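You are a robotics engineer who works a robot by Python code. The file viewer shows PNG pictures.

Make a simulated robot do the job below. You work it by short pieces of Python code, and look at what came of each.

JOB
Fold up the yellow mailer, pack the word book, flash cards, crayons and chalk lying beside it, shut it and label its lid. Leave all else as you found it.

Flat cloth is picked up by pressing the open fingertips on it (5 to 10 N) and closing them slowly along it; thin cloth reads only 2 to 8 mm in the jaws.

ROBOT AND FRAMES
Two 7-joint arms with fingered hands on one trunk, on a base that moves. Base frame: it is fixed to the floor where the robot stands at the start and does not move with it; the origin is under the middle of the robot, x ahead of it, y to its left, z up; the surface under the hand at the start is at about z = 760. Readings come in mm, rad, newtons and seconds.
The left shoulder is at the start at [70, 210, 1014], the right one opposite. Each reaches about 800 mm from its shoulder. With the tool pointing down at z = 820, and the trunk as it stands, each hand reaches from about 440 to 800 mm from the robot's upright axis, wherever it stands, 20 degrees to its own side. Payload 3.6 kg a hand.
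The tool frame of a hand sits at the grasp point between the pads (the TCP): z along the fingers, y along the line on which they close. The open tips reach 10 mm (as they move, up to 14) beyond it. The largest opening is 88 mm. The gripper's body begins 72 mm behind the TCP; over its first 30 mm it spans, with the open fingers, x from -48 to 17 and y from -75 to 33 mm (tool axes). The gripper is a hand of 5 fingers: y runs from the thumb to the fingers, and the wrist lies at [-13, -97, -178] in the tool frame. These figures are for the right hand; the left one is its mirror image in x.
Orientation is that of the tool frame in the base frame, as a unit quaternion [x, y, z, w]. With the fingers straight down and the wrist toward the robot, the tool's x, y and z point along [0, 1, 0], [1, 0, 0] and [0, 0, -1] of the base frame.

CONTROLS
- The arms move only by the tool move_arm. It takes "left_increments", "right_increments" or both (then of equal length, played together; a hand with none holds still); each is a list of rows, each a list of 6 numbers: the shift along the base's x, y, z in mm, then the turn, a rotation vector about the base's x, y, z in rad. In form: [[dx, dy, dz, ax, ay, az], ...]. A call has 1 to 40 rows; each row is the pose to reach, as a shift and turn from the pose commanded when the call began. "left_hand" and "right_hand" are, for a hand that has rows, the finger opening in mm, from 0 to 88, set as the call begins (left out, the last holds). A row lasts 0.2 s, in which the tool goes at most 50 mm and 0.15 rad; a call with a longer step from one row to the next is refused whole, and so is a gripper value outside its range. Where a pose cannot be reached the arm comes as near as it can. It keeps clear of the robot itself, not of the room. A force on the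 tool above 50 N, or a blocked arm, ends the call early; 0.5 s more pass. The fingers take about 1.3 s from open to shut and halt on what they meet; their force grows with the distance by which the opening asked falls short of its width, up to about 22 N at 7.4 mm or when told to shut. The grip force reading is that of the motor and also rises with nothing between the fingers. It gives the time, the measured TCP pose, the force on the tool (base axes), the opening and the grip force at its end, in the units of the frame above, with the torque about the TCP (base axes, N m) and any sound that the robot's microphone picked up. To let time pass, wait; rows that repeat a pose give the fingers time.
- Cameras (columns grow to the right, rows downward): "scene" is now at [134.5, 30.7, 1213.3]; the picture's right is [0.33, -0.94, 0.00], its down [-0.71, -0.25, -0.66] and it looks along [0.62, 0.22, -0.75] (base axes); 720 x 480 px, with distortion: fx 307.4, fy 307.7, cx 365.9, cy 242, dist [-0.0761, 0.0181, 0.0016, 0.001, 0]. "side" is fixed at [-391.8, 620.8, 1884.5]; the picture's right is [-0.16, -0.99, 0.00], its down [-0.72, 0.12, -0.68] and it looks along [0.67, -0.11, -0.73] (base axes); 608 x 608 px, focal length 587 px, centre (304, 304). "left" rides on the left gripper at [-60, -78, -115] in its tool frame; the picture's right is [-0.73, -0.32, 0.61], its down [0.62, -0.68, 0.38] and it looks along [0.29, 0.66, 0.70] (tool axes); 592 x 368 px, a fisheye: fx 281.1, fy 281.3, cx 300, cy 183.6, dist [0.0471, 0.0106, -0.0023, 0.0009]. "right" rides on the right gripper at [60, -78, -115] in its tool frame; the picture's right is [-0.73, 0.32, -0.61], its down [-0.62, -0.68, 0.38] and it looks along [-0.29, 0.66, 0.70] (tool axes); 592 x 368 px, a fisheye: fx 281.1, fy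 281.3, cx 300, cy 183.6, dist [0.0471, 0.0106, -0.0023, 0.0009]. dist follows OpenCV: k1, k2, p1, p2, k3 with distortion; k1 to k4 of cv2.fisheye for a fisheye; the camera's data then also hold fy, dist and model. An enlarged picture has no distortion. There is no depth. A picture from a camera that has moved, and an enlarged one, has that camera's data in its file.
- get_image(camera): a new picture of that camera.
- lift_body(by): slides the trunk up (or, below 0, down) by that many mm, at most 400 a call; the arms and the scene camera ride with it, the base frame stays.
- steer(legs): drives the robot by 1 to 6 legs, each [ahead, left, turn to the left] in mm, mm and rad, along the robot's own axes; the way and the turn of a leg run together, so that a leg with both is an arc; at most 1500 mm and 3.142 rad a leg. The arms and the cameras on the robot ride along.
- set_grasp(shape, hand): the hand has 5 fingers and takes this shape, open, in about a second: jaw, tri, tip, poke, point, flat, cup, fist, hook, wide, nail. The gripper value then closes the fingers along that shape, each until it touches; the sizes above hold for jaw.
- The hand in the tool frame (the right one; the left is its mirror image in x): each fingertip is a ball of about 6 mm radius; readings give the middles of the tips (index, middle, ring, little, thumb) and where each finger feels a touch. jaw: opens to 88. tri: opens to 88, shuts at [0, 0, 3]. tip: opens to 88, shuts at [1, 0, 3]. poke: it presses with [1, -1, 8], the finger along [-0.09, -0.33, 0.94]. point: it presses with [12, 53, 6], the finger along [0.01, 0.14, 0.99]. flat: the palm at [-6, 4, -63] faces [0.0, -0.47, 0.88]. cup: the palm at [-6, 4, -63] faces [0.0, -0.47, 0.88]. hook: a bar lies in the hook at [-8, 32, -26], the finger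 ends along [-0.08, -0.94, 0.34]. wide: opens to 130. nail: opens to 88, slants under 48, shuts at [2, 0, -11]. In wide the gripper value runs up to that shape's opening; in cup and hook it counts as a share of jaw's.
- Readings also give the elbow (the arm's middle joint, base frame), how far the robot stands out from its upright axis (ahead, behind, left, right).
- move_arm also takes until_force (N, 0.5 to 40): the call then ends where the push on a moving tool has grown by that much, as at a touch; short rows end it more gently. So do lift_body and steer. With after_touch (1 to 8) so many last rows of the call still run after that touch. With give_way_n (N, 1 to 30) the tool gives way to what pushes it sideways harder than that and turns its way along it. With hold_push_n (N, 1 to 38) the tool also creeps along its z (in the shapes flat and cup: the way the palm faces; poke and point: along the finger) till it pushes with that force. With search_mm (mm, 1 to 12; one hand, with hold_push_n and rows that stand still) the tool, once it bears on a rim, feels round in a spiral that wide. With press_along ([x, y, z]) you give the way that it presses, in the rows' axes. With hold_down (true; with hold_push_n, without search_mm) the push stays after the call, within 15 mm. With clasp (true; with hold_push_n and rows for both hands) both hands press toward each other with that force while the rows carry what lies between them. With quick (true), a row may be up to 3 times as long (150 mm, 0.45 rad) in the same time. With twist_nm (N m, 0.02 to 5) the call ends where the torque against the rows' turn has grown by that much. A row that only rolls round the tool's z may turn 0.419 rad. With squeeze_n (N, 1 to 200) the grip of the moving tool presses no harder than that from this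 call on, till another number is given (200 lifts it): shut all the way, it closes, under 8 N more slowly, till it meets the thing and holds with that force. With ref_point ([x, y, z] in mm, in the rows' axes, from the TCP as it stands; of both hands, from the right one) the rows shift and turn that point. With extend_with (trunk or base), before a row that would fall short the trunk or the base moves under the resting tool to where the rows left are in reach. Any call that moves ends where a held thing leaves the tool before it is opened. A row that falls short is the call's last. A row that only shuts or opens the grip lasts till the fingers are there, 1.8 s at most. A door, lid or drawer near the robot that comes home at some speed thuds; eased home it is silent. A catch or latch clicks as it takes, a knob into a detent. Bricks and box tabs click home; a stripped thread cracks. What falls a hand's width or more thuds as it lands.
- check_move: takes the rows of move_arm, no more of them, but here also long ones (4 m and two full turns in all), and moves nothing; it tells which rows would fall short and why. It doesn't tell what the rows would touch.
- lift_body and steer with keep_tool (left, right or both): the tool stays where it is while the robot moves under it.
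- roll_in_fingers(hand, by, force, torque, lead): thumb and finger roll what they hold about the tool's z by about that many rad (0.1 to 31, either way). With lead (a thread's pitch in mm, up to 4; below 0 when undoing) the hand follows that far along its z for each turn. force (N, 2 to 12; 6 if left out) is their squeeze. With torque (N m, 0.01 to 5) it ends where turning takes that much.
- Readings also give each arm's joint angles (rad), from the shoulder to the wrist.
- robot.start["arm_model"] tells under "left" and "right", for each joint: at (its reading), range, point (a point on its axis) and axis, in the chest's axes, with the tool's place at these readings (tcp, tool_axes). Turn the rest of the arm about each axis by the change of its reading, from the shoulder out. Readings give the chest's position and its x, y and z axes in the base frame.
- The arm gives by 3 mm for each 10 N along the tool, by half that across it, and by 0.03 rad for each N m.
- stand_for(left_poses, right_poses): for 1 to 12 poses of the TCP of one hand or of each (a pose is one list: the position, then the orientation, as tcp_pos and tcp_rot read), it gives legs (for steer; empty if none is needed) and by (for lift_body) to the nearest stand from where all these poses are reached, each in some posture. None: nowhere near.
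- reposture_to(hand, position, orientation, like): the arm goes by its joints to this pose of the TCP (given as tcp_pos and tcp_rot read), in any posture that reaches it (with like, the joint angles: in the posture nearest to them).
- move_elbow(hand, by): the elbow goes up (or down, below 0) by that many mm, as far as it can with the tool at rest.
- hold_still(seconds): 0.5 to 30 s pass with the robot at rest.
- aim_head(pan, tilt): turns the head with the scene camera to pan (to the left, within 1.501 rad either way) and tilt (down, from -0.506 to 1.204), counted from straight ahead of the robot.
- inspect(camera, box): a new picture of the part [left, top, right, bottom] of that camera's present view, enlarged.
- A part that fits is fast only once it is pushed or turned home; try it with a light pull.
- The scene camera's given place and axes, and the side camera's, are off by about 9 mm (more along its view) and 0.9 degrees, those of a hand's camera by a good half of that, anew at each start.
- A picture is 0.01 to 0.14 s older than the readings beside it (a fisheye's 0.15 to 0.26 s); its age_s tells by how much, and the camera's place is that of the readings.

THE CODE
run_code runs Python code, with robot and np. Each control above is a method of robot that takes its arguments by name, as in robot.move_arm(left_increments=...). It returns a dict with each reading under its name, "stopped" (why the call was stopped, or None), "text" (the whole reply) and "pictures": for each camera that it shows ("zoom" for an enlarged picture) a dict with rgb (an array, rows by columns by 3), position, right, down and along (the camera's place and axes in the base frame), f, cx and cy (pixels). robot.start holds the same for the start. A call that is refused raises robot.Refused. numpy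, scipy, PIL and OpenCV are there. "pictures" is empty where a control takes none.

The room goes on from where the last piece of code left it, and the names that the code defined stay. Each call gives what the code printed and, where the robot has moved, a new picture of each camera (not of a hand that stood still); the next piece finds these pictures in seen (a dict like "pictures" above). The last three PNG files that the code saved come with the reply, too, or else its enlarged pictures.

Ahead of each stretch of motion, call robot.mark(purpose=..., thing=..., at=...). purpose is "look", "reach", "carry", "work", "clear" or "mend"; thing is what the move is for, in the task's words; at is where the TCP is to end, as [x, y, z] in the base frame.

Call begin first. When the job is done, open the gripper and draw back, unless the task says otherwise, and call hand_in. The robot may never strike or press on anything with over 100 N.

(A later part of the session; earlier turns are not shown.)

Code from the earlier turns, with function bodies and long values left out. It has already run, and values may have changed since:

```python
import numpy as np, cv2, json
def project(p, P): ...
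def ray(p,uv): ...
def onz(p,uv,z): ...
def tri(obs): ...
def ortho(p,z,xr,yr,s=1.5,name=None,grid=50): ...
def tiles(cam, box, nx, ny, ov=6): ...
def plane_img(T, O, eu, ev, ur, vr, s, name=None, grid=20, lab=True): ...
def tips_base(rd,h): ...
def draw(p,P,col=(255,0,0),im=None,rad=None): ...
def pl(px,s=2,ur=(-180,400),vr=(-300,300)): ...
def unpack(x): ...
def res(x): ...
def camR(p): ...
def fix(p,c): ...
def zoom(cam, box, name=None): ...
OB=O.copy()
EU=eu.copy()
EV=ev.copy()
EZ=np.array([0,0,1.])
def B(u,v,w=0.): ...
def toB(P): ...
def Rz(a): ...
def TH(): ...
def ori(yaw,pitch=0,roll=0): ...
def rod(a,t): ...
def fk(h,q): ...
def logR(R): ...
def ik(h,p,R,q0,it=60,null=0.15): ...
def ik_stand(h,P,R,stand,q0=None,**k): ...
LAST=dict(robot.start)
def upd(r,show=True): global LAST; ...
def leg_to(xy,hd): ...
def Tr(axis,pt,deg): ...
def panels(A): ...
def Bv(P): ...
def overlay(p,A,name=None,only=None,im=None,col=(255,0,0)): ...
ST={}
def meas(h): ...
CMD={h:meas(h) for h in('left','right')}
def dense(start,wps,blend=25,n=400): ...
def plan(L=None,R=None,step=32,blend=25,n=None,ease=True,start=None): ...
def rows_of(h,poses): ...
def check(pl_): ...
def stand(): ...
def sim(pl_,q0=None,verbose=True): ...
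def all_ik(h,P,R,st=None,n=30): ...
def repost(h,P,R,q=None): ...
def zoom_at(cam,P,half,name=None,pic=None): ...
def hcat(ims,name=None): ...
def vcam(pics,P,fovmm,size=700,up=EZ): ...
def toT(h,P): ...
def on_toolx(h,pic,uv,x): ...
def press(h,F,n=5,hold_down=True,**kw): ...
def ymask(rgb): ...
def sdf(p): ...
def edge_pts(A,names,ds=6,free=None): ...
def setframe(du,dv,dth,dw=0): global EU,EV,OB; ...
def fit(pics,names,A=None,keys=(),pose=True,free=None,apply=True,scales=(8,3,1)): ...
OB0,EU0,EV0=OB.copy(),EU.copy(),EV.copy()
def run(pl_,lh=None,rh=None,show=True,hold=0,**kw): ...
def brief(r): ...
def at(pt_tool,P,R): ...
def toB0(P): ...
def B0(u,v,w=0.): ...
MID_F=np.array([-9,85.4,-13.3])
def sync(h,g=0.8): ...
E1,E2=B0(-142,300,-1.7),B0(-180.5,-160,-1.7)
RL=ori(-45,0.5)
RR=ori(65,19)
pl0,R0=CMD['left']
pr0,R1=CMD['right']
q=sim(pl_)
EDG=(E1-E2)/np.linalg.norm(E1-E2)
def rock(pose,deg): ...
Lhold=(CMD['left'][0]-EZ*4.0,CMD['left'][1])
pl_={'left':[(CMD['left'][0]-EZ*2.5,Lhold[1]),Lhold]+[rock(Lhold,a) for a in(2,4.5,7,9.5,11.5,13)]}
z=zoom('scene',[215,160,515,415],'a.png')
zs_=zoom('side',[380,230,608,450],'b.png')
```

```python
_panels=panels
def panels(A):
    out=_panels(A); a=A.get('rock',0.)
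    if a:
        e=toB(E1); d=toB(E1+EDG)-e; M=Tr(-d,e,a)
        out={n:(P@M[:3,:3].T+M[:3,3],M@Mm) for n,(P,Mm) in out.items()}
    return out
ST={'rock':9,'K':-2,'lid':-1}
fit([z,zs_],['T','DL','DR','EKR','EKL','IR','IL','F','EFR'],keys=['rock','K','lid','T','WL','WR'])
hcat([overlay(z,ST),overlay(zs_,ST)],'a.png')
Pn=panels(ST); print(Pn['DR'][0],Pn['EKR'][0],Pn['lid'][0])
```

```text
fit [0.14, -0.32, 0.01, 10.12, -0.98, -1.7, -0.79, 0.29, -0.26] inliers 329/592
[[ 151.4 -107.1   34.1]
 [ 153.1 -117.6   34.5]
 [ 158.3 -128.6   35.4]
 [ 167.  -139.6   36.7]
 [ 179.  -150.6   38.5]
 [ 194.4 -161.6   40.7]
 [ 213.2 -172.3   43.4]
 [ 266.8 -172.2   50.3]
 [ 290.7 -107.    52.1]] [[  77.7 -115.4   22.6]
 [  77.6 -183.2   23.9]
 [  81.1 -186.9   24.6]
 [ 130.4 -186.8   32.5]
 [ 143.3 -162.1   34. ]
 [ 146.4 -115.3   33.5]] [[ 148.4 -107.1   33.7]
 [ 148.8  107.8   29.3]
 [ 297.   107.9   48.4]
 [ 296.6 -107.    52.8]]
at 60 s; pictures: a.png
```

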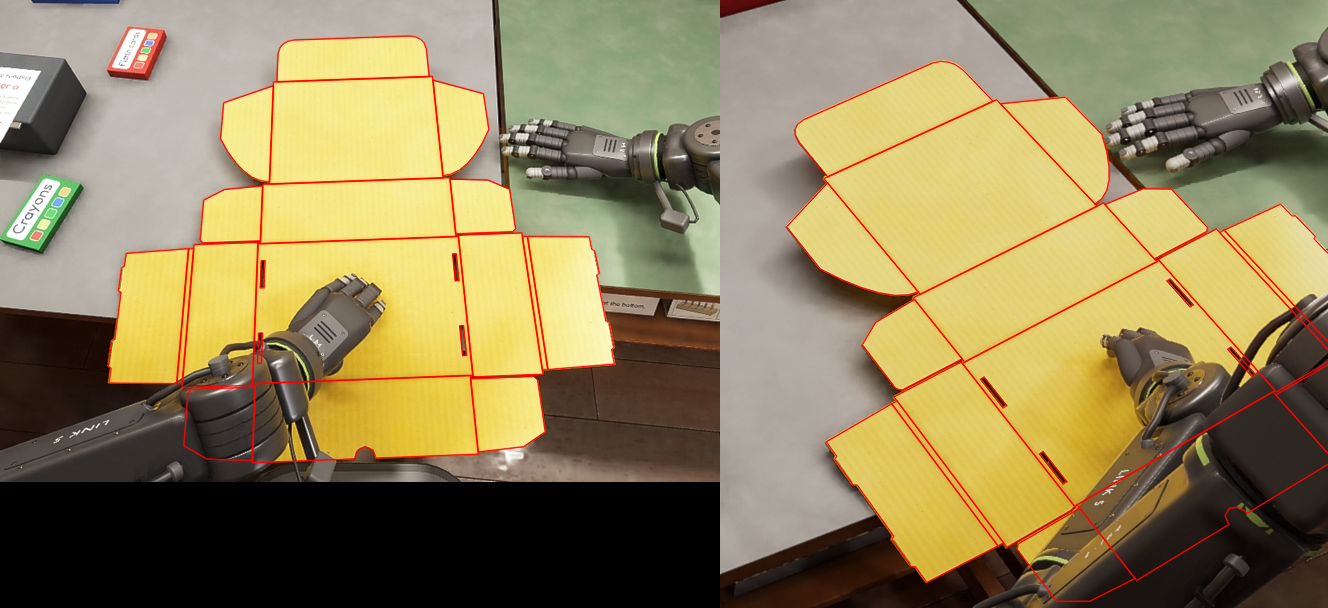

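```python
def seg(a,b,ra,rb,n): return [np.r_[np.array(a,float)+(np.array(b,float)-a)*t,ra+(rb-ra)*t] for t in np.linspace(0,1,n)]
MCP=np.array([[5,29,-53],[-9,31,-53],[-23,29,-55],[-35,22,-61.]])
def body_sph():
    S=[]
    for x0,x1 in((1,-3),(-14,-13),(-29,-23)): S+=seg((x0,20,-60),(x1,-38,-100),13,18,5)
    S+=[np.r_[-13,-56,-123,33],np.r_[-13,-72,-145,36],np.r_[-13,-97,-178,44],np.r_[62,-82,-120,19],np.r_[35,-80,-135,12]]
    return S
def hand_sph(shape,tips,h='right'):
    tips=np.array(tips,float)
    if h=='left': tips=tips*[-1,1,1]
    S=[]
    for i in range(4):
        m=MCP[i]; t=tips[i]; d=t-m; L=np.linalg.norm(d); full=[62,68,63,54][i]
        nrm=np.array([0,d[2],-d[1]]); nrm/=np.linalg.norm(nrm); sag=np.sqrt(max(full**2-L**2,0))*0.38 if shape!='flat' else 0
        for s in np.linspace(0,1,7): S.append(np.r_[m+d*s+nrm*sag*4*s*(1-s),8.5-2.5*s])
    t=tips[4]
    if shape=='flat': S+=seg(t,(27,8,-62),6.8,9,5)+seg((24,-2,-68),(10,-25,-86),12,15,3)
    else:
        b=np.array([0,-28,-82.]); mid=b+(t-b)*0.5+[0,-6,0]
        S+=seg(t,mid,6.8,9,5)+seg(mid+(b-mid)*0.3,b,12,16,3)
    S=np.array(S+body_sph())
    if h=='left': S[:,0]*=-1
    return S
def sph_world(S,pose): return pose[0]+S[:,:3]@pose[1].T
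def draw_hand(p,h,im=None):
    S=hand_sph(LAST[h+'_shape'],LAST[h+'_fingertips'],h); W=sph_world(S,meas(h)); im=p['rgb'].copy() if im is None else im
    for X,r_ in zip(W,S[:,3]): im=draw(p,X,im=im,rad=r_,col=(0,255,255))
    return im
pr,Rr_=meas('right'); c=pr+Rr_@[-10,-20,-90]
a=zoom_at('scene',c,55); b=zoom_at('side',c,60)
hcat([draw_hand(a,'right'),draw_hand(b,'right')],'a.png')
pl2,Rl2=meas('left'); c=pl2+Rl2@[10,-20,-80]
a=zoom_at('scene',c,65); b=zoom_at('right',c,60)
hcat([draw_hand(a,'left'),draw_hand(b,'left')],'b.png');
```

```text
at 63 s; pictures: a.png, b.png
```

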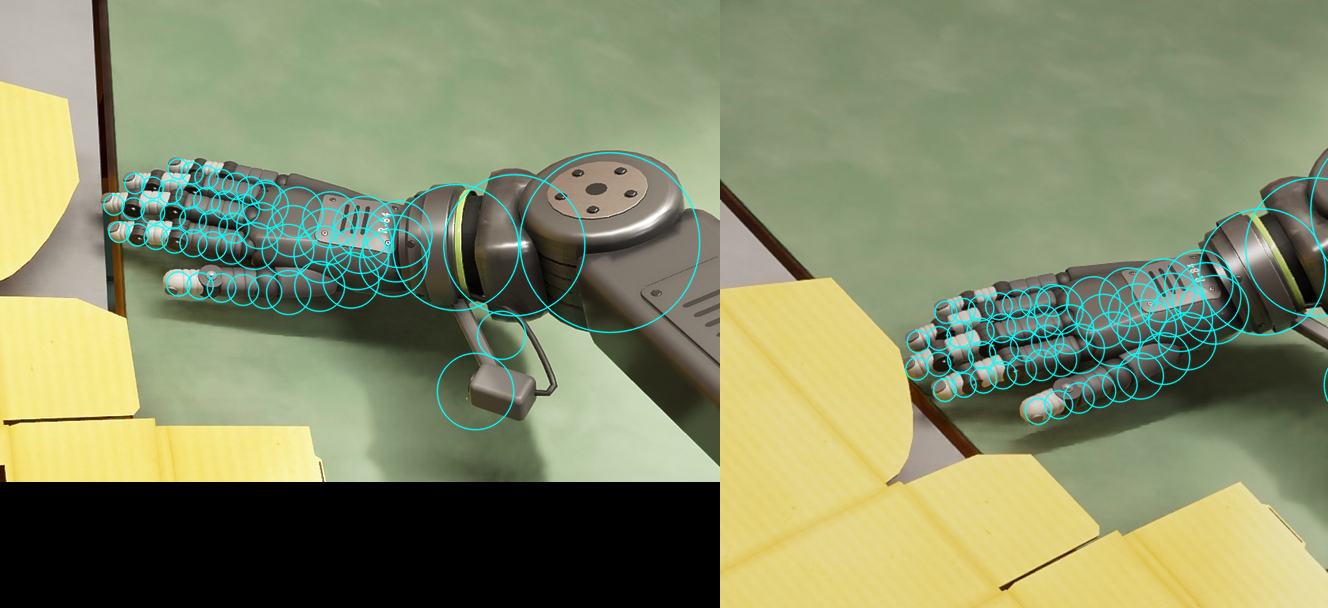

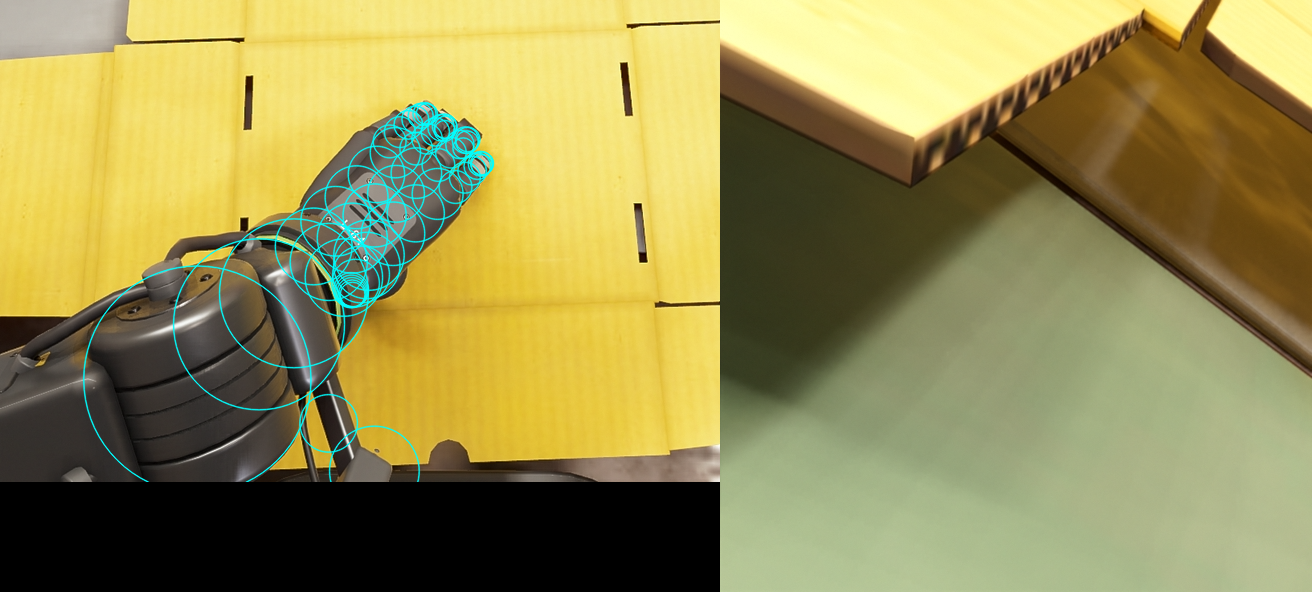

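```python
def body_sph():
    S=[]
    for x0,x1 in((2,-3),(-14,-13),(-33,-26)): S+=seg((x0,20,-60),(x1,-38,-100),13,18,5)
    S+=[np.r_[-13,-56,-123,35],np.r_[-13,-72,-145,38],np.r_[-13,-97,-178,48],np.r_[64,-86,-124,20],np.r_[35,-80,-135,12]]
    return S
from matplotlib.path import Path as MPath
P0FLAT=_panels({})
def pdist(Pb,name,Pn):
    """Pb: points in blank frame. returns distance to panel mid-plane polygon, side (+ = inner/top face), flat coords of nearest point"""
    M=Pn[name][1]; L=(Pb-M[:3,3])@M[:3,:3]; poly=P0FLAT[name][0][:,:2]
    ins=MPath(poly).contains_points(L[:,:2]); a=poly; b=np.roll(poly,-1,0); d=b-a
    t=np.clip(((L[:,None,:2]-a)*d).sum(-1)/(d*d).sum(-1),0,1); N=a+t[...,None]*d; dd=np.linalg.norm(L[:,None,:2]-N,axis=-1); k=dd.argmin(1)
    near=np.where(ins[:,None],L[:,:2],N[np.arange(len(L)),k]); lat=np.where(ins,0,dd.min(1)); h=L[:,2]+0.85
    return np.hypot(lat,h)-0.85,h,near,ins
def clear(S,pose,A,names=None,outer=(),inner=()):
    Pn=panels(A); Pb=toB(sph_world(S,pose)); out=[]
    for n in names or [k for k in Pn if not k.startswith('slot')]:
        d,h,near,ins=pdist(Pb,n,Pn)
        if n in outer: d=np.where(ins&(h>0),-d-1.7,d)
        if n in inner: d=np.where(ins&(h<0),-d-1.7,d)
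        d=d-S[:,3]; i=d.argmin(); out.append((float(d[i]),n,int(i),near[i]))
    return sorted(out,key=lambda o:o[0])
def part(i): return ['index','middle','ring','little'][i//7]+str(i%7) if i<28 else ('thumb%d'%(i-28) if i<36 else ('palm%d'%(i-36) if i<51 else ['flange','neck','wrist','camera','bracket'][i-51]))
def showc(c,k=3): return '; '.join('%s-%s %.0f @(%.0f,%.0f)'%(n,part(i),d,*nr) for d,n,i,nr in c[:k])
SF=hand_sph('flat',LAST['right_fingertips']); IDX_F=np.array(LAST['right_fingertips'][0])
LIDP=('K','lid','T','DR','EKR')
def onpanel(A,name,uv,off=0.):
    M=panels(A)[name][1]; return Bv(M[:3,:3]@np.array([uv[0],uv[1],off])+M[:3,3]),(M[:3,2][0]*EU+M[:3,2][1]*EV+M[:3,2][2]*EZ)
def touch_pose(S,tip,R,A,name,uv,names,side=-1,gap=0):
    P,nrm=onpanel(A,name,uv); lo=80.
    kw={'outer':names} if side<0 else {'inner':names}
    while lo>-10:
        c=clear(S,at(tip,P+side*nrm*lo,R),A,names,**kw)
        if c[0][0]<gap+0.2: break
        lo-=max(0.2,(c[0][0]-gap)*0.7)
    return at(tip,P+side*nrm*lo,R),c
q=np.array(LAST['right_joint angles'])
for th_ in (12,20,30,45,60,75,90,105,118):
    A={'K':th_}
    o=ori(np.interp(th_,[12,45,90,118],[66,80,92,92]),np.interp(th_,[12,30,60,118],[19,26,20,10]),np.interp(th_,[12,45,90,118],[0,-25,-30,-30]))
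    ps,c=touch_pose(SF,IDX_F,o,A,'lid',(240,-135),LIDP)
    q,ep,er,mg,pts=ik_stand('right',*ps,stand(),q,it=40,null=0.05)
    W=toB(sph_world(SF,ps))
    print(th_,toB(ps[0]),showc(c),'| low %.0f'%(W[:,2]-SF[:,3]).min(),'| ik',round(ep,1),round(mg,2),np.round(q,1).tolist())
```

```text
Traceback (most recent call last):
  File "code40", line 7, in <module>
    from matplotlib.path import Path as MPath
ModuleNotFoundError: No module named 'matplotlib'
at 63 s; pictures: none, as the robot has not moved
```

```python
P0FLAT=_panels({})
def inpoly(poly,Q):
    a=poly;b=np.roll(poly,-1,0); x=Q[:,0:1];y=Q[:,1:2]
    c=((a[:,1]>y)!=(b[:,1]>y))&(x<(b[:,0]-a[:,0])*(y-a[:,1])/(b[:,1]-a[:,1]+1e-12)+a[:,0])
    return c.sum(1)%2==1
def pdist(Pb,name,Pn):
    M=Pn[name][1]; L=(Pb-M[:3,3])@M[:3,:3]; poly=P0FLAT[name][0][:,:2]
    ins=inpoly(poly,L[:,:2]); a=poly; b=np.roll(poly,-1,0); d=b-a
    t=np.clip(((L[:,None,:2]-a)*d).sum(-1)/(d*d).sum(-1),0,1); N=a+t[...,None]*d; dd=np.linalg.norm(L[:,None,:2]-N,axis=-1); k=dd.argmin(1)
    near=np.where(ins[:,None],L[:,:2],N[np.arange(len(L)),k]); lat=np.where(ins,0,dd.min(1)); h=L[:,2]+0.85
    return np.hypot(lat,h)-0.85,h,near,ins
def clear(S,pose,A,names=None,outer=(),inner=()):
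    Pn=panels(A); Pb=toB(sph_world(S,pose)); out=[]
    for n in names or [k for k in Pn if not k.startswith('slot')]:
        d,h,near,ins=pdist(Pb,n,Pn)
        if n in outer: d=np.where(ins&(h>0),-d-1.7,d)
        if n in inner: d=np.where(ins&(h<0),-d-1.7,d)
        d=d-S[:,3]; i=d.argmin(); out.append((float(d[i]),n,int(i),near[i]))
    return sorted(out,key=lambda o:o[0])
def part(i): return ['index','middle','ring','little'][i//7]+str(i%7) if i<28 else ('thumb%d'%(i-28) if i<36 else ('palm%d'%(i-36) if i<51 else ['flange','neck','wrist','camera','bracket'][i-51]))
def showc(c,k=3): return '; '.join('%s-%s %.0f @(%.0f,%.0f)'%(n,part(i),d,*nr) for d,n,i,nr in c[:k])
SF=hand_sph('flat',LAST['right_fingertips']); IDX_F=np.array(LAST['right_fingertips'][0])
LIDP=('K','lid','T','DR','EKR')
def onpanel(A,name,uv,off=0.):
    M=panels(A)[name][1]; return Bv(M[:3,:3]@np.array([uv[0],uv[1],off])+M[:3,3]),(M[:3,2][0]*EU+M[:3,2][1]*EV+M[:3,2][2]*EZ)
def touch_pose(S,tip,R,A,name,uv,names,side=-1,gap=0):
    P,nrm=onpanel(A,name,uv); lo=90.
    kw={'outer':names} if side<0 else {'inner':names}
    while lo>-10:
        c=clear(S,at(tip,P+side*nrm*lo,R),A,names,**kw)
        if c[0][0]<gap+0.2: break
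        lo-=max(0.2,(c[0][0]-gap)*0.7)
    return at(tip,P+side*nrm*lo,R),c
q=np.array(LAST['right_joint angles'])
for th_ in (12,20,30,45,60,75,90,105,118):
    A={'K':th_}
    o=ori(np.interp(th_,[12,45,90,118],[66,80,92,92]),np.interp(th_,[12,30,60,118],[19,26,20,10]),np.interp(th_,[12,45,90,118],[0,-25,-30,-30]))
    ps,c=touch_pose(SF,IDX_F,o,A,'lid',(240,-135),LIDP)
    q,ep,er,mg,pts=ik_stand('right',*ps,stand(),q,it=40,null=0.05)
    W=toB(sph_world(SF,ps))
    print(th_,toB(ps[0]),showc(c),'| low %.0f'%(W[:,2]-SF[:,3]).min(),'| ik',round(ep,1),round(mg,2),np.round(q,1).tolist())
```

```text
12 [ 221.  -203.3  -34.8] DR-thumb0 0 @(203,-161); lid-index6 28 @(240,-108); EKR-thumb2 47 @(146,-162) | low 4 | ik 0.0 0.43 [0.7, 0.5, -0.8, 0.7, 1.9, -1.0, -1.7]
20 [ 227.6 -203.8  -14.5] DR-thumb0 0 @(205,-163); lid-index6 28 @(240,-108); EKR-thumb1 50 @(146,-162) | low 29 | ik 0.0 0.4 [0.6, 0.5, -0.7, 0.8, 1.9, -1.0, -1.8]
30 [ 231.9 -203.    11.4] DR-thumb0 0 @(207,-166); lid-index6 28 @(240,-108); T-middle6 51 @(301,-103) | low 48 | ik 0.0 0.34 [0.6, 0.5, -0.6, 0.9, 1.9, -1.1, -1.9]
45 [ 227.5 -206.4   55.1] DR-thumb0 0 @(213,-170); lid-index6 30 @(240,-108); T-ring6 52 @(301,-103) | low 81 | ik 0.0 0.39 [0.5, 0.6, -0.6, 1.2, 1.9, -1.0, -1.9]
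60 [ 206.4 -207.5   87.4] DR-thumb0 0 @(220,-172); lid-index6 33 @(240,-108); T-middle6 60 @(301,-103) | low 113 | ik 0.0 0.41 [0.5, 0.7, -0.6, 1.4, 1.9, -1.0, -1.8]
75 [ 177.1 -207.8  113.8] DR-thumb0 0 @(227,-173); lid-index6 35 @(240,-108); T-middle6 66 @(301,-103) | low 136 | ik 0.0 0.44 [0.5, 0.9, -0.6, 1.6, 1.9, -1.0, -1.7]
90 [ 140.5 -207.7  131.4] DR-thumb0 0 @(235,-173); lid-index6 35 @(240,-108); T-index6 69 @(301,-103) | low 151 | ik 0.0 0.47 [0.4, 1.0, -0.6, 1.8, 1.9, -0.9, -1.7]
105 [  96.4 -209.6  137.3] DR-thumb0 0 @(243,-173); lid-index6 36 @(240,-108); T-index6 70 @(301,-103) | low 155 | ik 0.0 0.54 [0.2, 1.1, -0.5, 2.0, 1.8, -0.8, -1.6]
118 [  56.7 -211.1  132.8] DR-thumb0 0 @(250,-173); lid-index6 35 @(240,-108); T-index6 69 @(301,-103) | low 150 | ik 0.0 0.39 [0.1, 1.2, -0.5, 2.1, 1.8, -0.7, -1.6]
at 63 s; pictures: none, as the robot has not moved
```

```python
TH_F=np.array(LAST['right_fingertips'][4])
q=np.array(LAST['right_joint angles'])
def lid_pose(th_,A=None,gap=0):
    A=dict(A or {}); A['K']=th_
    o=ori(np.interp(th_,[12,45,90,118],[62,78,92,92]),np.interp(th_,[12,30,60,118],[19,26,22,12]),np.interp(th_,[12,45,90,118],[0,-15,-20,-20]))
    return touch_pose(SF,TH_F,o,A,'lid',(np.interp(th_,[12,60,118],[238,235,225]),-136),LIDP,gap=gap)
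for th_ in (10,12,20,30,45,60,75,90,105,118):
    ps,c=lid_pose(th_)
    q,ep,er,mg,pts=ik_stand('right',*ps,stand(),q,it=40,null=0.05)
    W=toB(sph_world(SF,ps))
    print(th_,toB(ps[0]),showc(c),'| low %.0f'%(W[:,2]-SF[:,3]).min(),'| ik',round(ep,1),round(mg,2),np.round(q,1).tolist())
Rent=ori(62,19); Pent=at(TH_F,B(236,-138,15),Rent)
print('entry',toB(Pent[0]),showc(clear(SF,Pent,ST,outer=LIDP)),(toB(sph_world(SF,Pent))[:,2]-SF[:,3]).min(), ik_stand('right',*Pent,stand(),LAST['right_joint angles'])[1:4])
SL=hand_sph('jaw',LAST['left_fingertips'],'left')
for P_,o in [(B(-21,-32,9),ori(-45,-4)),(B(-21,-20,9),ori(-35,-3)),(B(-25,-10,9),ori(-30,-3))]:
    print([ (t,showc(clear(SL,(P_,o),{'K':t},('K','lid','T'),inner=LIDP),1)) for t in(110,120,125)], ik_stand('left',P_,o,stand(),LAST['left_joint angles'])[1:4])
```

```text
10 [ 255.  -179.8  -45.5] DR-palm0 0 @(253,-173); lid-index5 26 @(273,-108); T-middle6 34 @(301,-103) | low -6 | ik 0.0 0.38 [0.8, 0.3, -0.7, 0.4, 1.9, -1.0, -1.8]
12 [ 254.5 -179.8  -39.3] DR-palm0 0 @(254,-173); lid-index5 27 @(273,-108); T-middle6 35 @(301,-103) | low -0 | ik 0.0 0.45 [0.7, 0.3, -0.7, 0.5, 1.8, -1.0, -1.7]
20 [ 256.9 -177.4  -14.3] DR-thumb4 0 @(229,-173); lid-index5 25 @(271,-108); T-middle6 35 @(301,-103) | low 29 | ik 0.0 0.4 [0.7, 0.4, -0.6, 0.6, 1.8, -1.0, -1.7]
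30 [ 254.7 -173.1   15.6] DR-thumb3 0 @(233,-169); lid-index5 23 @(268,-108); T-middle5 35 @(301,-103) | low 59 | ik 0.0 0.35 [0.7, 0.4, -0.6, 0.8, 1.9, -1.1, -1.8]
45 [ 240.7 -171.9   57.3] DR-thumb3 0 @(238,-170); lid-thumb0 24 @(236,-108); T-middle5 42 @(301,-103) | low 95 | ik 0.0 0.36 [0.7, 0.5, -0.6, 1.1, 1.9, -1.1, -1.7]
60 [ 211.3 -170.4   88.1] DR-thumb3 0 @(240,-169); lid-thumb0 23 @(235,-108); T-middle4 51 @(301,-103) | low 123 | ik 0.0 0.38 [0.6, 0.7, -0.7, 1.3, 1.9, -1.0, -1.6]
75 [ 174.2 -169.1  108. ] DR-thumb3 0 @(240,-169); lid-thumb0 22 @(232,-108); T-index4 58 @(301,-103) | low 141 | ik 0.0 0.41 [0.6, 0.8, -0.7, 1.5, 1.9, -1.0, -1.6]
90 [ 135.7 -167.4  116. ] DR-thumb0 0 @(230,-136); lid-thumb0 22 @(230,-108); T-index3 66 @(301,-103) | low 146 | ik 0.0 0.45 [0.5, 0.9, -0.8, 1.7, 1.9, -1.0, -1.5]
105 [  96.  -169.7  111.8] DR-thumb0 0 @(227,-136); lid-thumb0 22 @(227,-108); K-index6 70 @(152,-96) | low 140 | ik 0.0 0.54 [0.5, 1.0, -0.8, 1.9, 1.8, -0.9, -1.5]
118 [  64.2 -171.7  100.3] DR-thumb0 0 @(225,-136); lid-thumb0 22 @(225,-108); K-index6 60 @(152,-97) | low 127 | ik 0.0 0.51 [0.4, 1.1, -0.8, 2.0, 1.7, -0.8, -1.4]
entry [ 251.9 -181.8  -37.7] DR-palm0 10 @(251,-173); lid-index5 34 @(272,-108); T-middle6 40 @(301,-103) 1.2431476365418348 (np.float64(0.0001712221746072547), np.float64(3.597797429383724e-07), np.float64(0.42685856692340796))
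[(110, 'K-little3 15 @(137,-38)'), (120, 'T-wrist -18 @(319,37)'), (125, 'T-wrist -39 @(320,37)')] (np.float64(7.855591992206763e-07), np.float64(3.433608216130198e-09), np.float64(0.21888540624641295))
[(110, 'K-little3 15 @(137,-16)'), (120, 'T-wrist -5 @(324,41)'), (125, 'T-wrist -27 @(327,41)')] (np.float64(1.2872262372241767e-06), np.float64(5.497480662276173e-09), np.float64(0.10764767742543446))
[(110, 'K-little3 19 @(139,-1)'), (120, 'T-wrist 3 @(329,45)'), (125, 'T-wrist -19 @(332,45)')] (np.float64(1.2188790140545449e-06), np.float64(5.148773005124761e-09), np.float64(0.12361183412236132))
at 63 s; pictures: none, as the robot has not moved
```

```python
Rent=ori(62,18); Pent=at(TH_F,B(230,-138,19),Rent)
robot.mark(purpose='reach',thing='under the lid of the yellow mailer',at=Pent[0].tolist())
pl_=plan(R=[at(TH_F,B(205,-190,19),ori(63,18)),Pent],step=20)
print([showc(clear(SF,p,ST,outer=LIDP),1) for p in pl_['right']][::2]); print([round((toB(sph_world(SF,p))[:,2]-SF[:,3]).min()) for p in pl_['right']])
r=run(pl_)
robot.mark(purpose='work',thing='press the floor of the yellow mailer flat',at=B(-21,-25,9).tolist())
RL=ori(-43,-3)
pl_=plan(L=[(B(-29,2,17),ori(-44,-4)),(B(-22,-22,19),RL),(B(-21,-25,14),RL)],step=14,blend=6)
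r=run(pl_,show=False)
r=press('left',11,n=6); print(toB(tips_base(LAST,'left')),toB(tips_base(LAST,'right')))
z=zoom('scene',[215,160,515,415]); zs_=zoom('side',[380,230,608,450])
ST={'rock':0.1,'K':9,'lid':0}
fit([z,zs_],['T','DL','DR','EKR','EKL','IR','IL','F','EFR'],keys=['rock','K','lid','DR'])
hcat([overlay(z,ST),overlay(zs_,ST)],'a.png');
```

```text
['DR-index6 26 @(217,-173)', 'DR-index5 23 @(234,-173)', 'DR-thumb1 13 @(216,-172)', 'DR-palm0 5 @(246,-173)']
[8, 7, 5, 5, 4, 4, 4]
t=65.5 stop=None
 left B[-34.9  16.1   9.9] F[-0.4  0.4  1.6] gap 78.7 gf 0.1 q[0.06, 0.63, -1.16, 2.21, -0.26, -0.98, 0.6]
 right B[ 244.4 -180.3  -35.4] F[-0.2  0.7  0.2] gap 80.7 gf 0.0 q[0.74, 0.46, -0.93, 0.73, 2.04, -0.85, -1.61]
 {'left_touch': [None, None, None, None, [-3.8, -52.6, 7.6]]}
   right off target [-1.1  2.3 -2.2] rot 0.006
t=70.2 stop=None
 left B[-20.4 -25.3  11.9] F[-0.4  1.7  9.4] gap 87.7 gf 0.1 q[0.25, 0.43, -1.15, 2.09, 0.11, -1.24, 0.54]
 right B[ 244.5 -180.7  -35.4] F[-0.3 -0.6 -0.7] gap 80.8 gf 0.0 q[0.74, 0.46, -0.92, 0.71, 2.05, -0.86, -1.62]
 {'left_mean force': [-1.26, 1.03, 6.11], 'left_still pressing with': 11, 'left_touch': [None, [7.4, 52.9, 8.4], None, None, None], 'right_mean force': [0.45, -0.43, -1.18], 'right_touch': [[10.8, 27.9, -72.2], None, None, None, None]}
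[[ 12.6 -63.4   7.6]
 [ 22.4 -54.2   6.8]
 [ 31.6 -42.6   9.9]
 [ 39.5 -33.3  26.6]
 [-56.8   8.7  12.8]] [[ 268.5 -112.6   16.7]
 [ 289.5 -115.     8.3]
 [ 303.4 -130.5    9.1]
 [ 310.  -157.5   12.5]
 [ 228.7 -136.2   16.8]]
fit [0.76, -0.43, 0.12, 2.08, 4.44, 7.1, 11.77] inliers 389/592
at 70 s; pictures: scene, right, left, side, a.png
```

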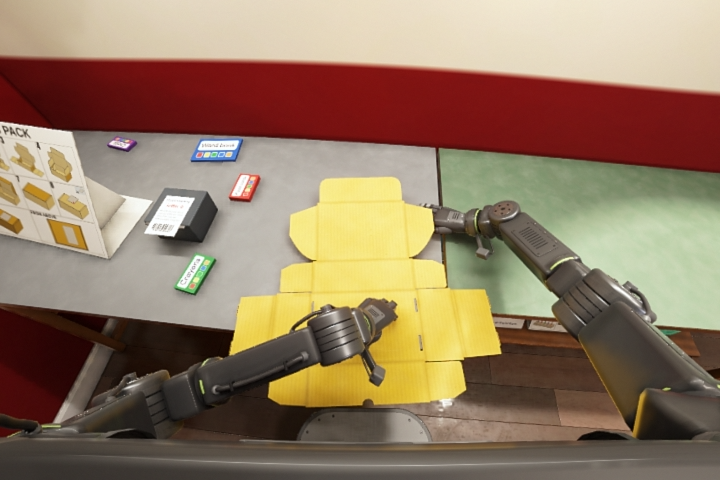

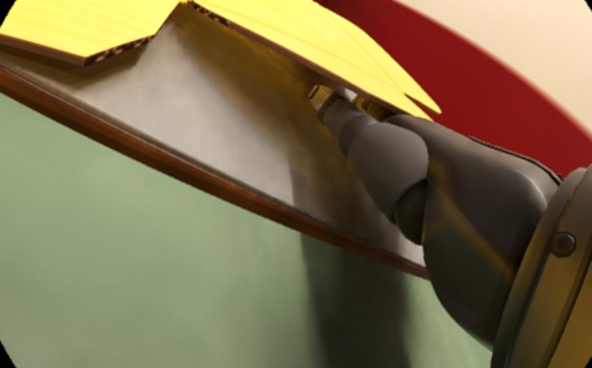

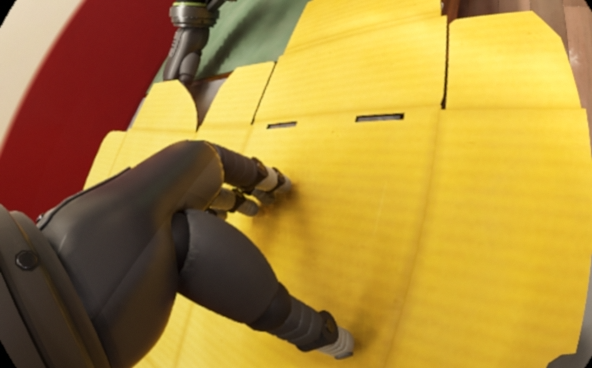

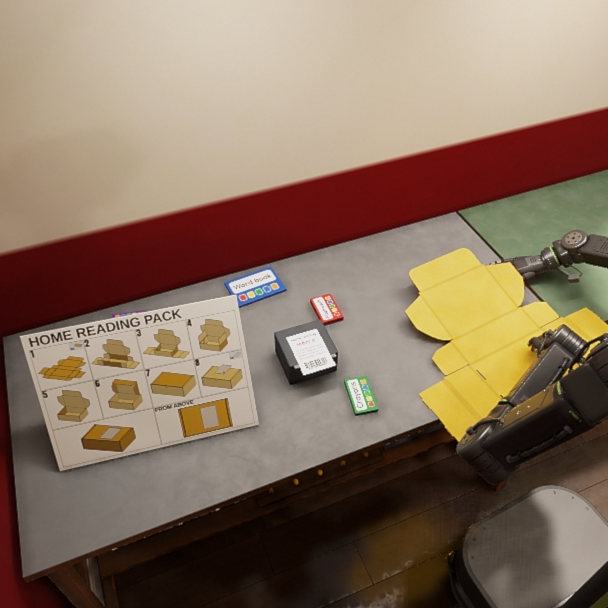

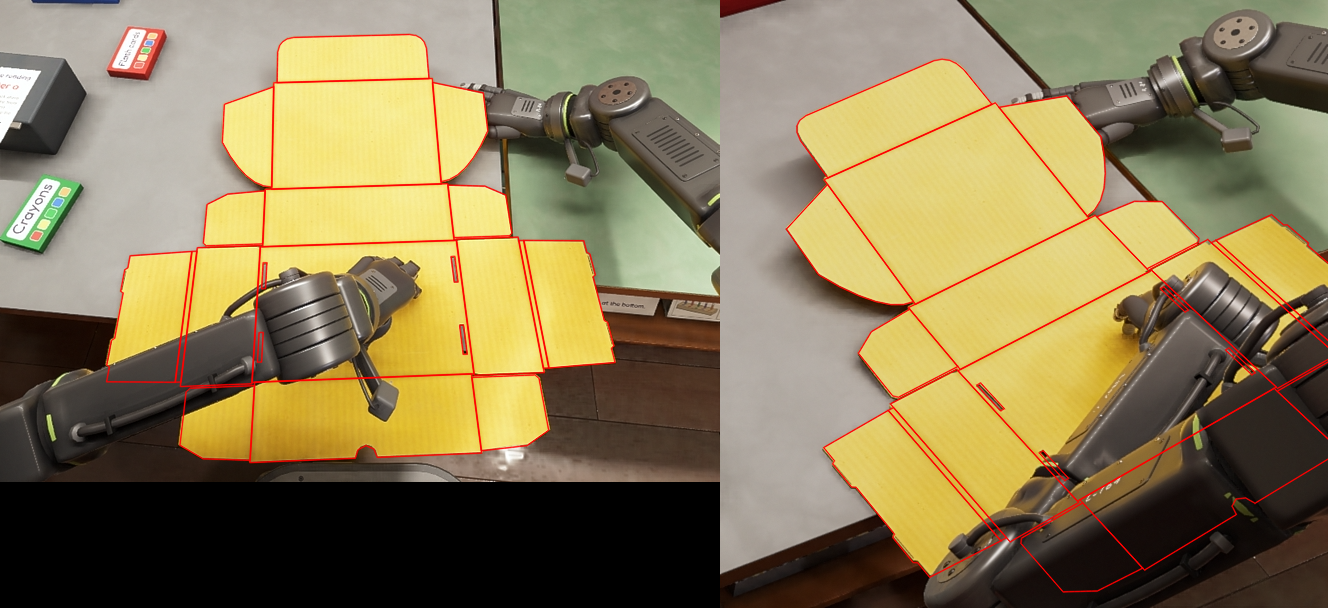

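```python
Ts=tiles('scene',[225,170,510,410],2,2); Td=tiles('side',[395,240,608,450],2,2)
print(ST)
A=dict(ST); A['WR']=0;A['WL']=0
fit(Ts+Td,['T','DL','DR','EKR','EKL','IR','IL','F','EFR'],A=A,keys=['rock','K','lid','T','DR','DL','WL','WR','F'],apply=False,scales=(1.5,0.7))
zr=zoom('right',[0,0,330,200],'b.png'); overlay(zr,ST,'b.png')
zl=zoom('left',[150,0,592,200]); overlay(zl,ST,'c.png');
r=upd(robot.hold_still(seconds=1.0))
```

```text
{'rock': 2.0784889619442595, 'K': 4.4402032689420485, 'lid': 7.098175346940743, 'DR': 11.765691814183265}
fit [-0.02, 0.36, -0.02, 1.09, 6.88, 6.2, -1.42, 10.35, -0.07, 0.3, 0.76, 2.03] inliers 546/2368
t=71.2 stop=None
 left B[-21.1 -26.6  12.7] F[-2.2  2.4 11.7] gap 88.1 gf 0.0 q[0.25, 0.43, -1.15, 2.09, 0.1, -1.24, 0.54]
 right B[ 243.  -180.8  -35.2] F[-0.3 -1.5 -1.5] gap 0.3 gf 0.0 q[0.74, 0.46, -0.92, 0.71, 2.05, -0.86, -1.63]
 {'left_mean force': [-1.73, 1.23, 10.83], 'left_still pressing with': 11, 'left_touch': [None, [7.4, 53.1, 10.2], None, None, None], 'right_mean force': [0.29, -0.78, -1.38], 'right_touch': [[11.6, 27.5, -70.6], None, None, None, None]}
at 71 s; pictures: scene, right, side, b.png, c.png
```

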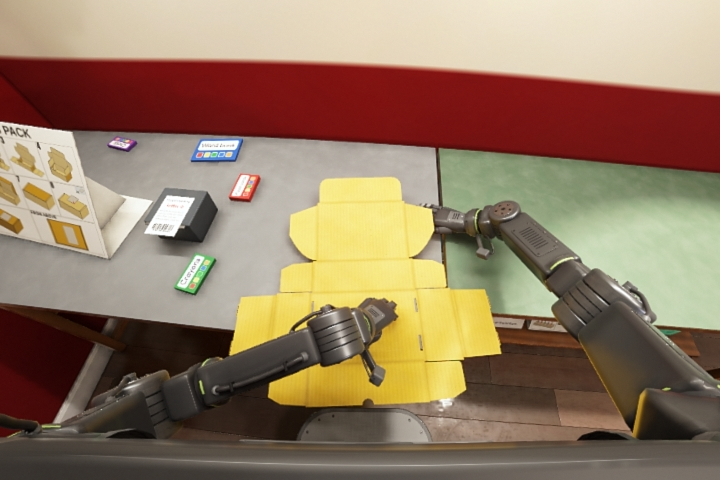

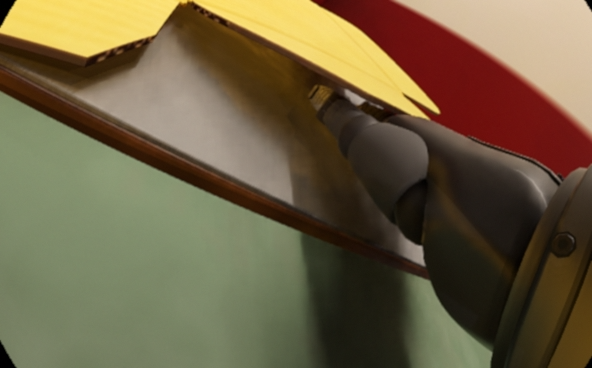

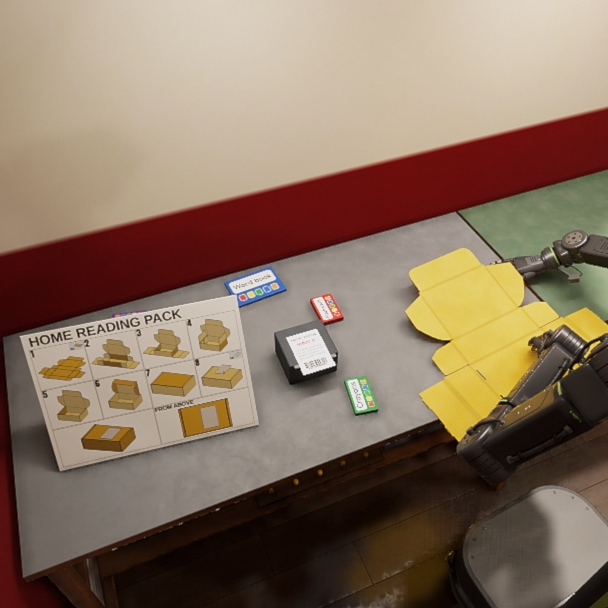

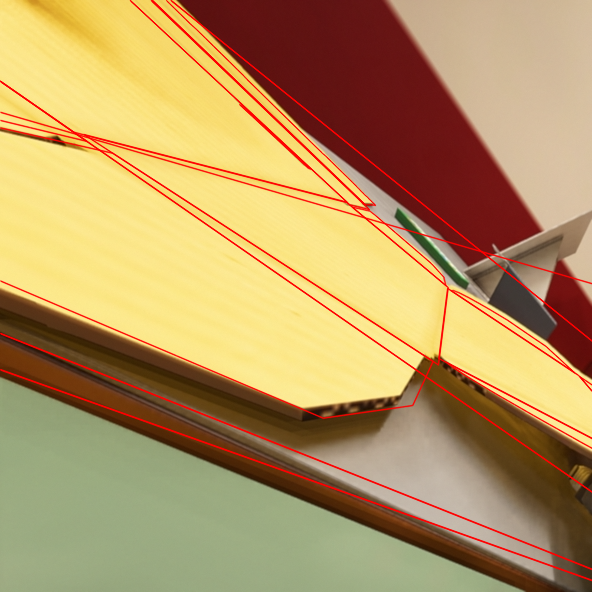

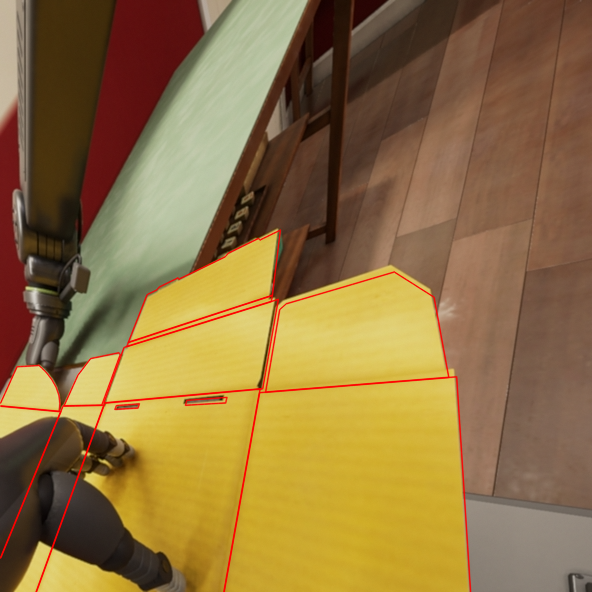

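```python
sync('right',0.6)
def lid_pose(th_,gap=0):
    A={'K':th_,'lid':5,'DR':8}
    X=[8,20,35,60,90,118]
    o=ori(np.interp(th_,X,[62,72,82,90,94,94]),np.interp(th_,X,[18,30,34,28,20,12]),np.interp(th_,X,[0,-10,-18,-22,-22,-22]))
    return touch_pose(SF,TH_F,o,A,'lid',(np.interp(th_,X,[230,224,218,212,210,208]),np.interp(th_,X,[-136,-132,-128,-126,-126,-126])),LIDP,gap=gap)
q=np.array(LAST['right_joint angles'])
for th_ in (8,12,20,28,35,45,60,75,90,105,115):
    ps,c=lid_pose(th_)
    q,ep,er,mg,pts=ik_stand('right',*ps,stand(),q,it=40,null=0.05)
    W=toB(sph_world(SF,ps))
    print(th_,toB(ps[0]),showc(c),'| low %.0f'%(W[:,2]-SF[:,3]).min(),'| ik',round(ep,1),round(mg,2),np.round(q,1).tolist())
print(toB(CMD['right'][0]))
```

```text
8 [ 245.2 -180.6  -35.6] DR-thumb4 0 @(219,-173); lid-index6 20 @(268,-108); T-middle6 31 @(301,-103) | low 2 | ik 0.0 0.51 [0.7, 0.4, -0.8, 0.7, 1.9, -0.9, -1.6]
12 [ 248.2 -176.2  -24.2] DR-palm0 0 @(246,-173); lid-index5 16 @(262,-108); T-middle6 28 @(301,-103) | low 19 | ik 0.0 0.44 [0.7, 0.4, -0.7, 0.7, 1.9, -1.0, -1.7]
20 [ 250.6 -165.2   -0.3] DR-palm0 0 @(246,-172); lid-index5 7 @(257,-108); T-ring6 21 @(301,-103) | low 32 | ik 0.0 0.29 [0.7, 0.3, -0.5, 0.6, 1.9, -1.1, -2.0]
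28 [ 246.1 -158.4   20.1] DR-thumb0 0 @(221,-129); lid-index5 6 @(251,-107); T-ring6 23 @(301,-103) | low 42 | ik 0.0 0.22 [0.7, 0.4, -0.6, 0.7, 2.0, -1.2, -2.1]
35 [ 240.4 -151.5   35.8] DR-thumb0 0 @(218,-127); lid-index5 6 @(246,-102); T-ring5 28 @(301,-103) | low 48 | ik 0.0 0.17 [0.7, 0.4, -0.6, 0.7, 2.0, -1.2, -2.1]
45 [ 225.  -150.5   54.8] DR-thumb0 0 @(216,-126); lid-index4 10 @(241,-108); T-ring5 39 @(301,-102) | low 70 | ik 0.0 0.23 [0.7, 0.5, -0.7, 0.9, 2.0, -1.2, -2.0]
60 [ 197.8 -148.6   76.9] DR-thumb0 0 @(212,-125); lid-thumb0 12 @(212,-108); K-thumb0 54 @(152,-116) | low 97 | ik 0.0 0.29 [0.6, 0.6, -0.7, 1.2, 2.0, -1.1, -1.9]
75 [ 165.1 -150.7   91.1] DR-thumb0 0 @(211,-125); lid-thumb0 12 @(211,-108); K-thumb0 53 @(152,-116) | low 120 | ik 0.0 0.37 [0.6, 0.7, -0.7, 1.5, 2.0, -1.0, -1.8]
90 [ 130.7 -152.6   96.5] DR-thumb0 0 @(210,-125); lid-thumb0 12 @(210,-108); K-thumb0 52 @(152,-116) | low 126 | ik 0.0 0.44 [0.5, 0.9, -0.8, 1.6, 1.9, -1.0, -1.7]
105 [  95.8 -156.6   93.3] DR-thumb0 0 @(209,-125); lid-thumb0 12 @(209,-108); K-thumb0 51 @(152,-116) | low 121 | ik 0.0 0.54 [0.4, 1.0, -0.8, 1.8, 1.8, -0.9, -1.6]
115 [  73.9 -159.1   86.4] DR-thumb0 0 @(208,-125); lid-thumb0 12 @(208,-108); K-index6 45 @(152,-86) | low 112 | ik 0.0 0.59 [0.4, 1.0, -0.8, 1.9, 1.7, -0.8, -1.5]
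[ 243.5 -181.6  -34.4]
at 71 s; pictures: none, as the robot has not moved
```

```python
def look(names,keys,pose=True,box1=(215,130,515,415),box2=(380,190,608,450),name='a.png',free=None,scales=(8,3,1)):
    global z,zs_
    z=zoom('scene',box1); zs_=zoom('side',box2)
    x=fit([z,zs_],names,keys=keys,pose=pose,free=free,scales=scales)
    hcat([overlay(z,ST),overlay(zs_,ST)],name); print({k:round(v,1) for k,v in ST.items()})
ps=[lid_pose(t)[0] for t in (10,14,19,24,29,34,39,43,45)]
robot.mark(purpose='work',thing='fold up the back wall of the yellow mailer',at=ps[-1][0].tolist())
r=run({'right':ps})
ST={'K':45,'lid':5,'DR':8}
look(['T','DL','DR','EKR','EKL','IR','IL','F','EFR'],['K','lid','DR'])
```

```text
t=73.6 stop=None
 left B[-20.8 -25.5  12.1] F[-1.1  1.   9.9] gap 88.0 gf 0.1 q[0.25, 0.43, -1.15, 2.09, 0.11, -1.24, 0.54]
 right B[ 226.9 -150.2   55. ] F[ 3.2 -0.8 -0.6] gap 0.3 gf 0.0 q[0.71, 0.55, -0.81, 0.95, 2.16, -1.13, -2.05]
 {'left_still pressing with': 11, 'left_touch': [None, [8.0, 52.9, 8.7], None, None, None], 'right_touch': [None, None, None, None, [38.1, 54.6, -41.5]]}
   right off target [1.9 0.3 0.2] rot 0.006
fit [0.32, 0.45, 0.07, 42.62, 8.94, 9.73] inliers 288/592
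{'K': 42.6, 'lid': 8.9, 'DR': 9.7}
at 74 s; pictures: scene, right, side, a.png
```

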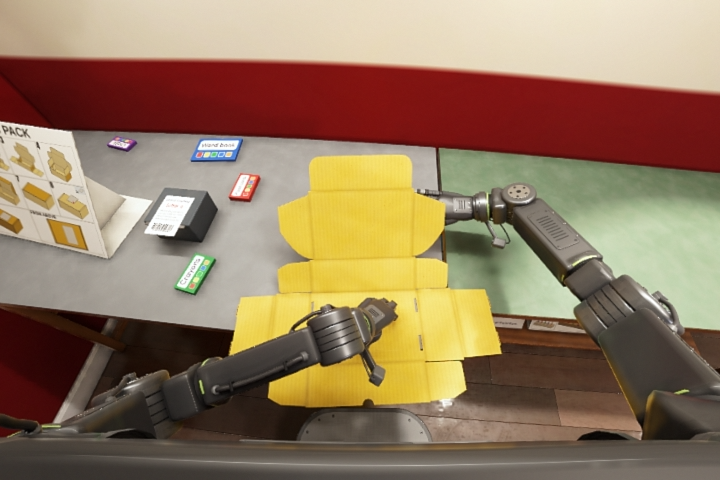

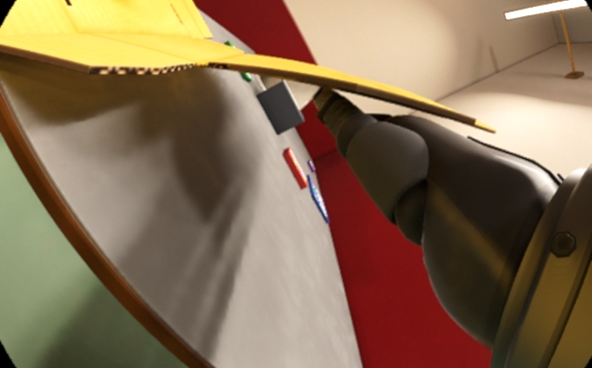

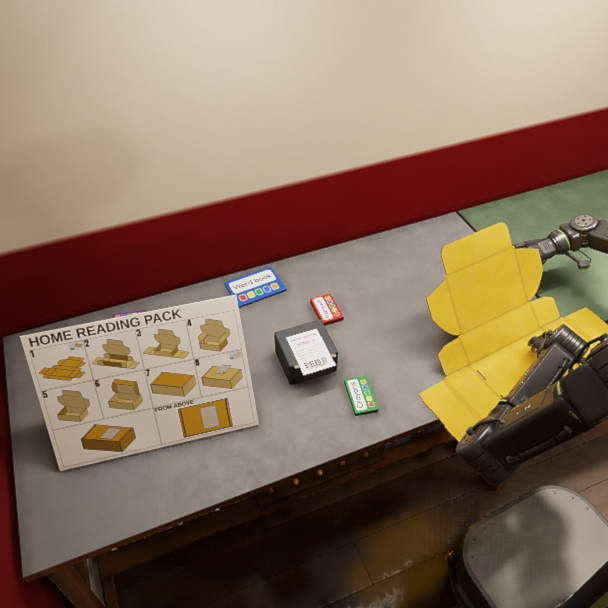

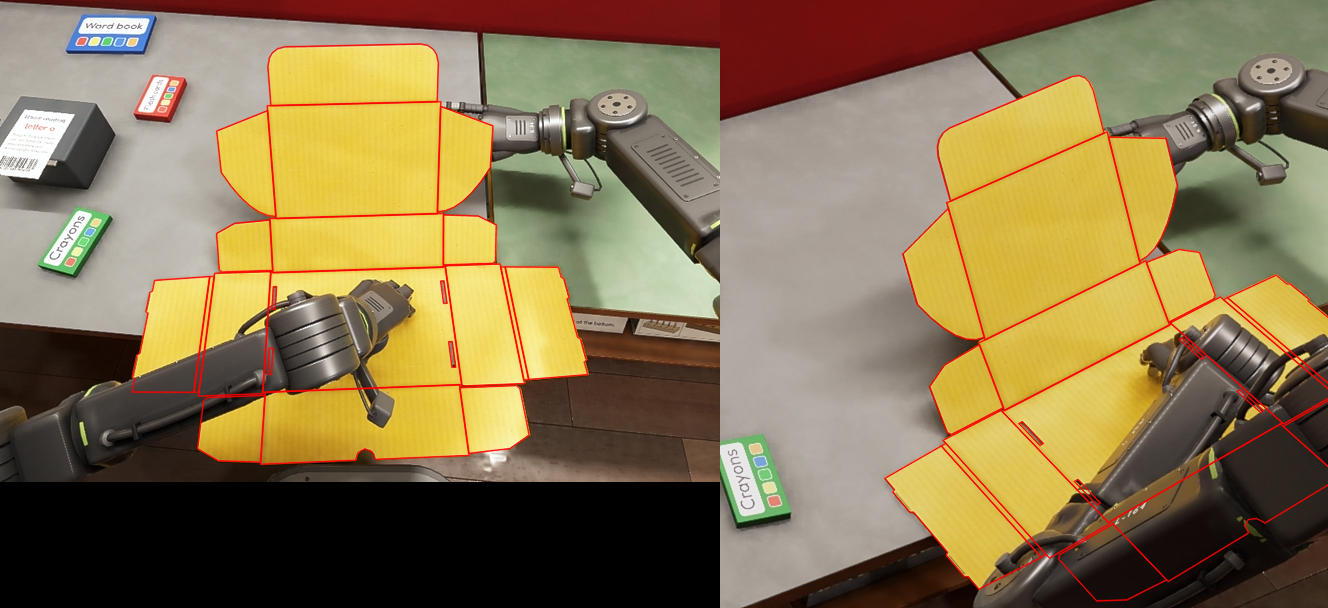

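```python
def lid_pose(th_,gap=0,lid=9,DR=9):
    A={'K':th_,'lid':lid,'DR':DR}
    X=[35,45,60,90,118]
    o=ori(np.interp(th_,X,[82,85,90,94,94]),np.interp(th_,X,[34,31.6,28,20,12]),np.interp(th_,X,[-18,-19.6,-22,-22,-22]))
    return touch_pose(SF,TH_F,o,A,'lid',(np.interp(th_,X,[218,216,206,190,186]),np.interp(th_,X,[-128,-126,-122,-116,-116])),LIDP,gap=gap)
ps=[lid_pose(t) for t in (46,52,59,66,73,80,86,90)]
print([showc(c,3) for p,c in ps][::3]); ps=[p for p,c in ps]
sim({'right':ps})
robot.mark(purpose='work',thing='fold up the back wall of the yellow mailer',at=ps[-1][0].tolist())
r=run({'right':ps})
ST={'K':88,'lid':10,'DR':9}
look(['T','DL','DR','EKR','EKL','IR','IL','F','EFR'],['K','lid','DR'])
```

```text
['DR-thumb0 0 @(215,-125); lid-thumb0 11 @(215,-108); T-ring4 45 @(301,-103)', 'DR-thumb0 0 @(203,-120); lid-thumb0 7 @(203,-108); K-thumb0 44 @(152,-116)', 'DR-thumb0 0 @(192,-116); lid-thumb0 4 @(192,-108); K-thumb0 33 @(152,-116)']
sim right rows 8 bad [] min margin 0.29 at 0 q [0.48, 0.81, -0.77, 1.61, 1.88, -0.96, -1.72] elbow [-161.5 -414.8  247.8]
t=75.7 stop=None
 left B[-21.5 -26.1  12.2] F[-2.2  0.7 10.8] gap 88.1 gf 0.1 q[0.25, 0.43, -1.15, 2.08, 0.11, -1.24, 0.54]
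 right B[ 132.8 -141.7   77.3] F[ 1.7 -1.2  1.2] gap 0.3 gf 0.0 q[0.56, 0.86, -0.9, 1.61, 1.98, -0.88, -1.76]
 {'left_still pressing with': 11, 'left_touch': [None, [7.5, 52.9, 9.6], None, None, None], 'right_touch': [None, None, None, None, [38.0, 53.7, -39.4]]}
   right off target [1.8 0.9 0.4] rot 0.007
fit [-0.27, -1.19, -0.02, 88.95, 6.33, 3.66] inliers 353/592
{'K': 88.9, 'lid': 6.3, 'DR': 3.7}
at 76 s; pictures: scene, right, side, a.png
```

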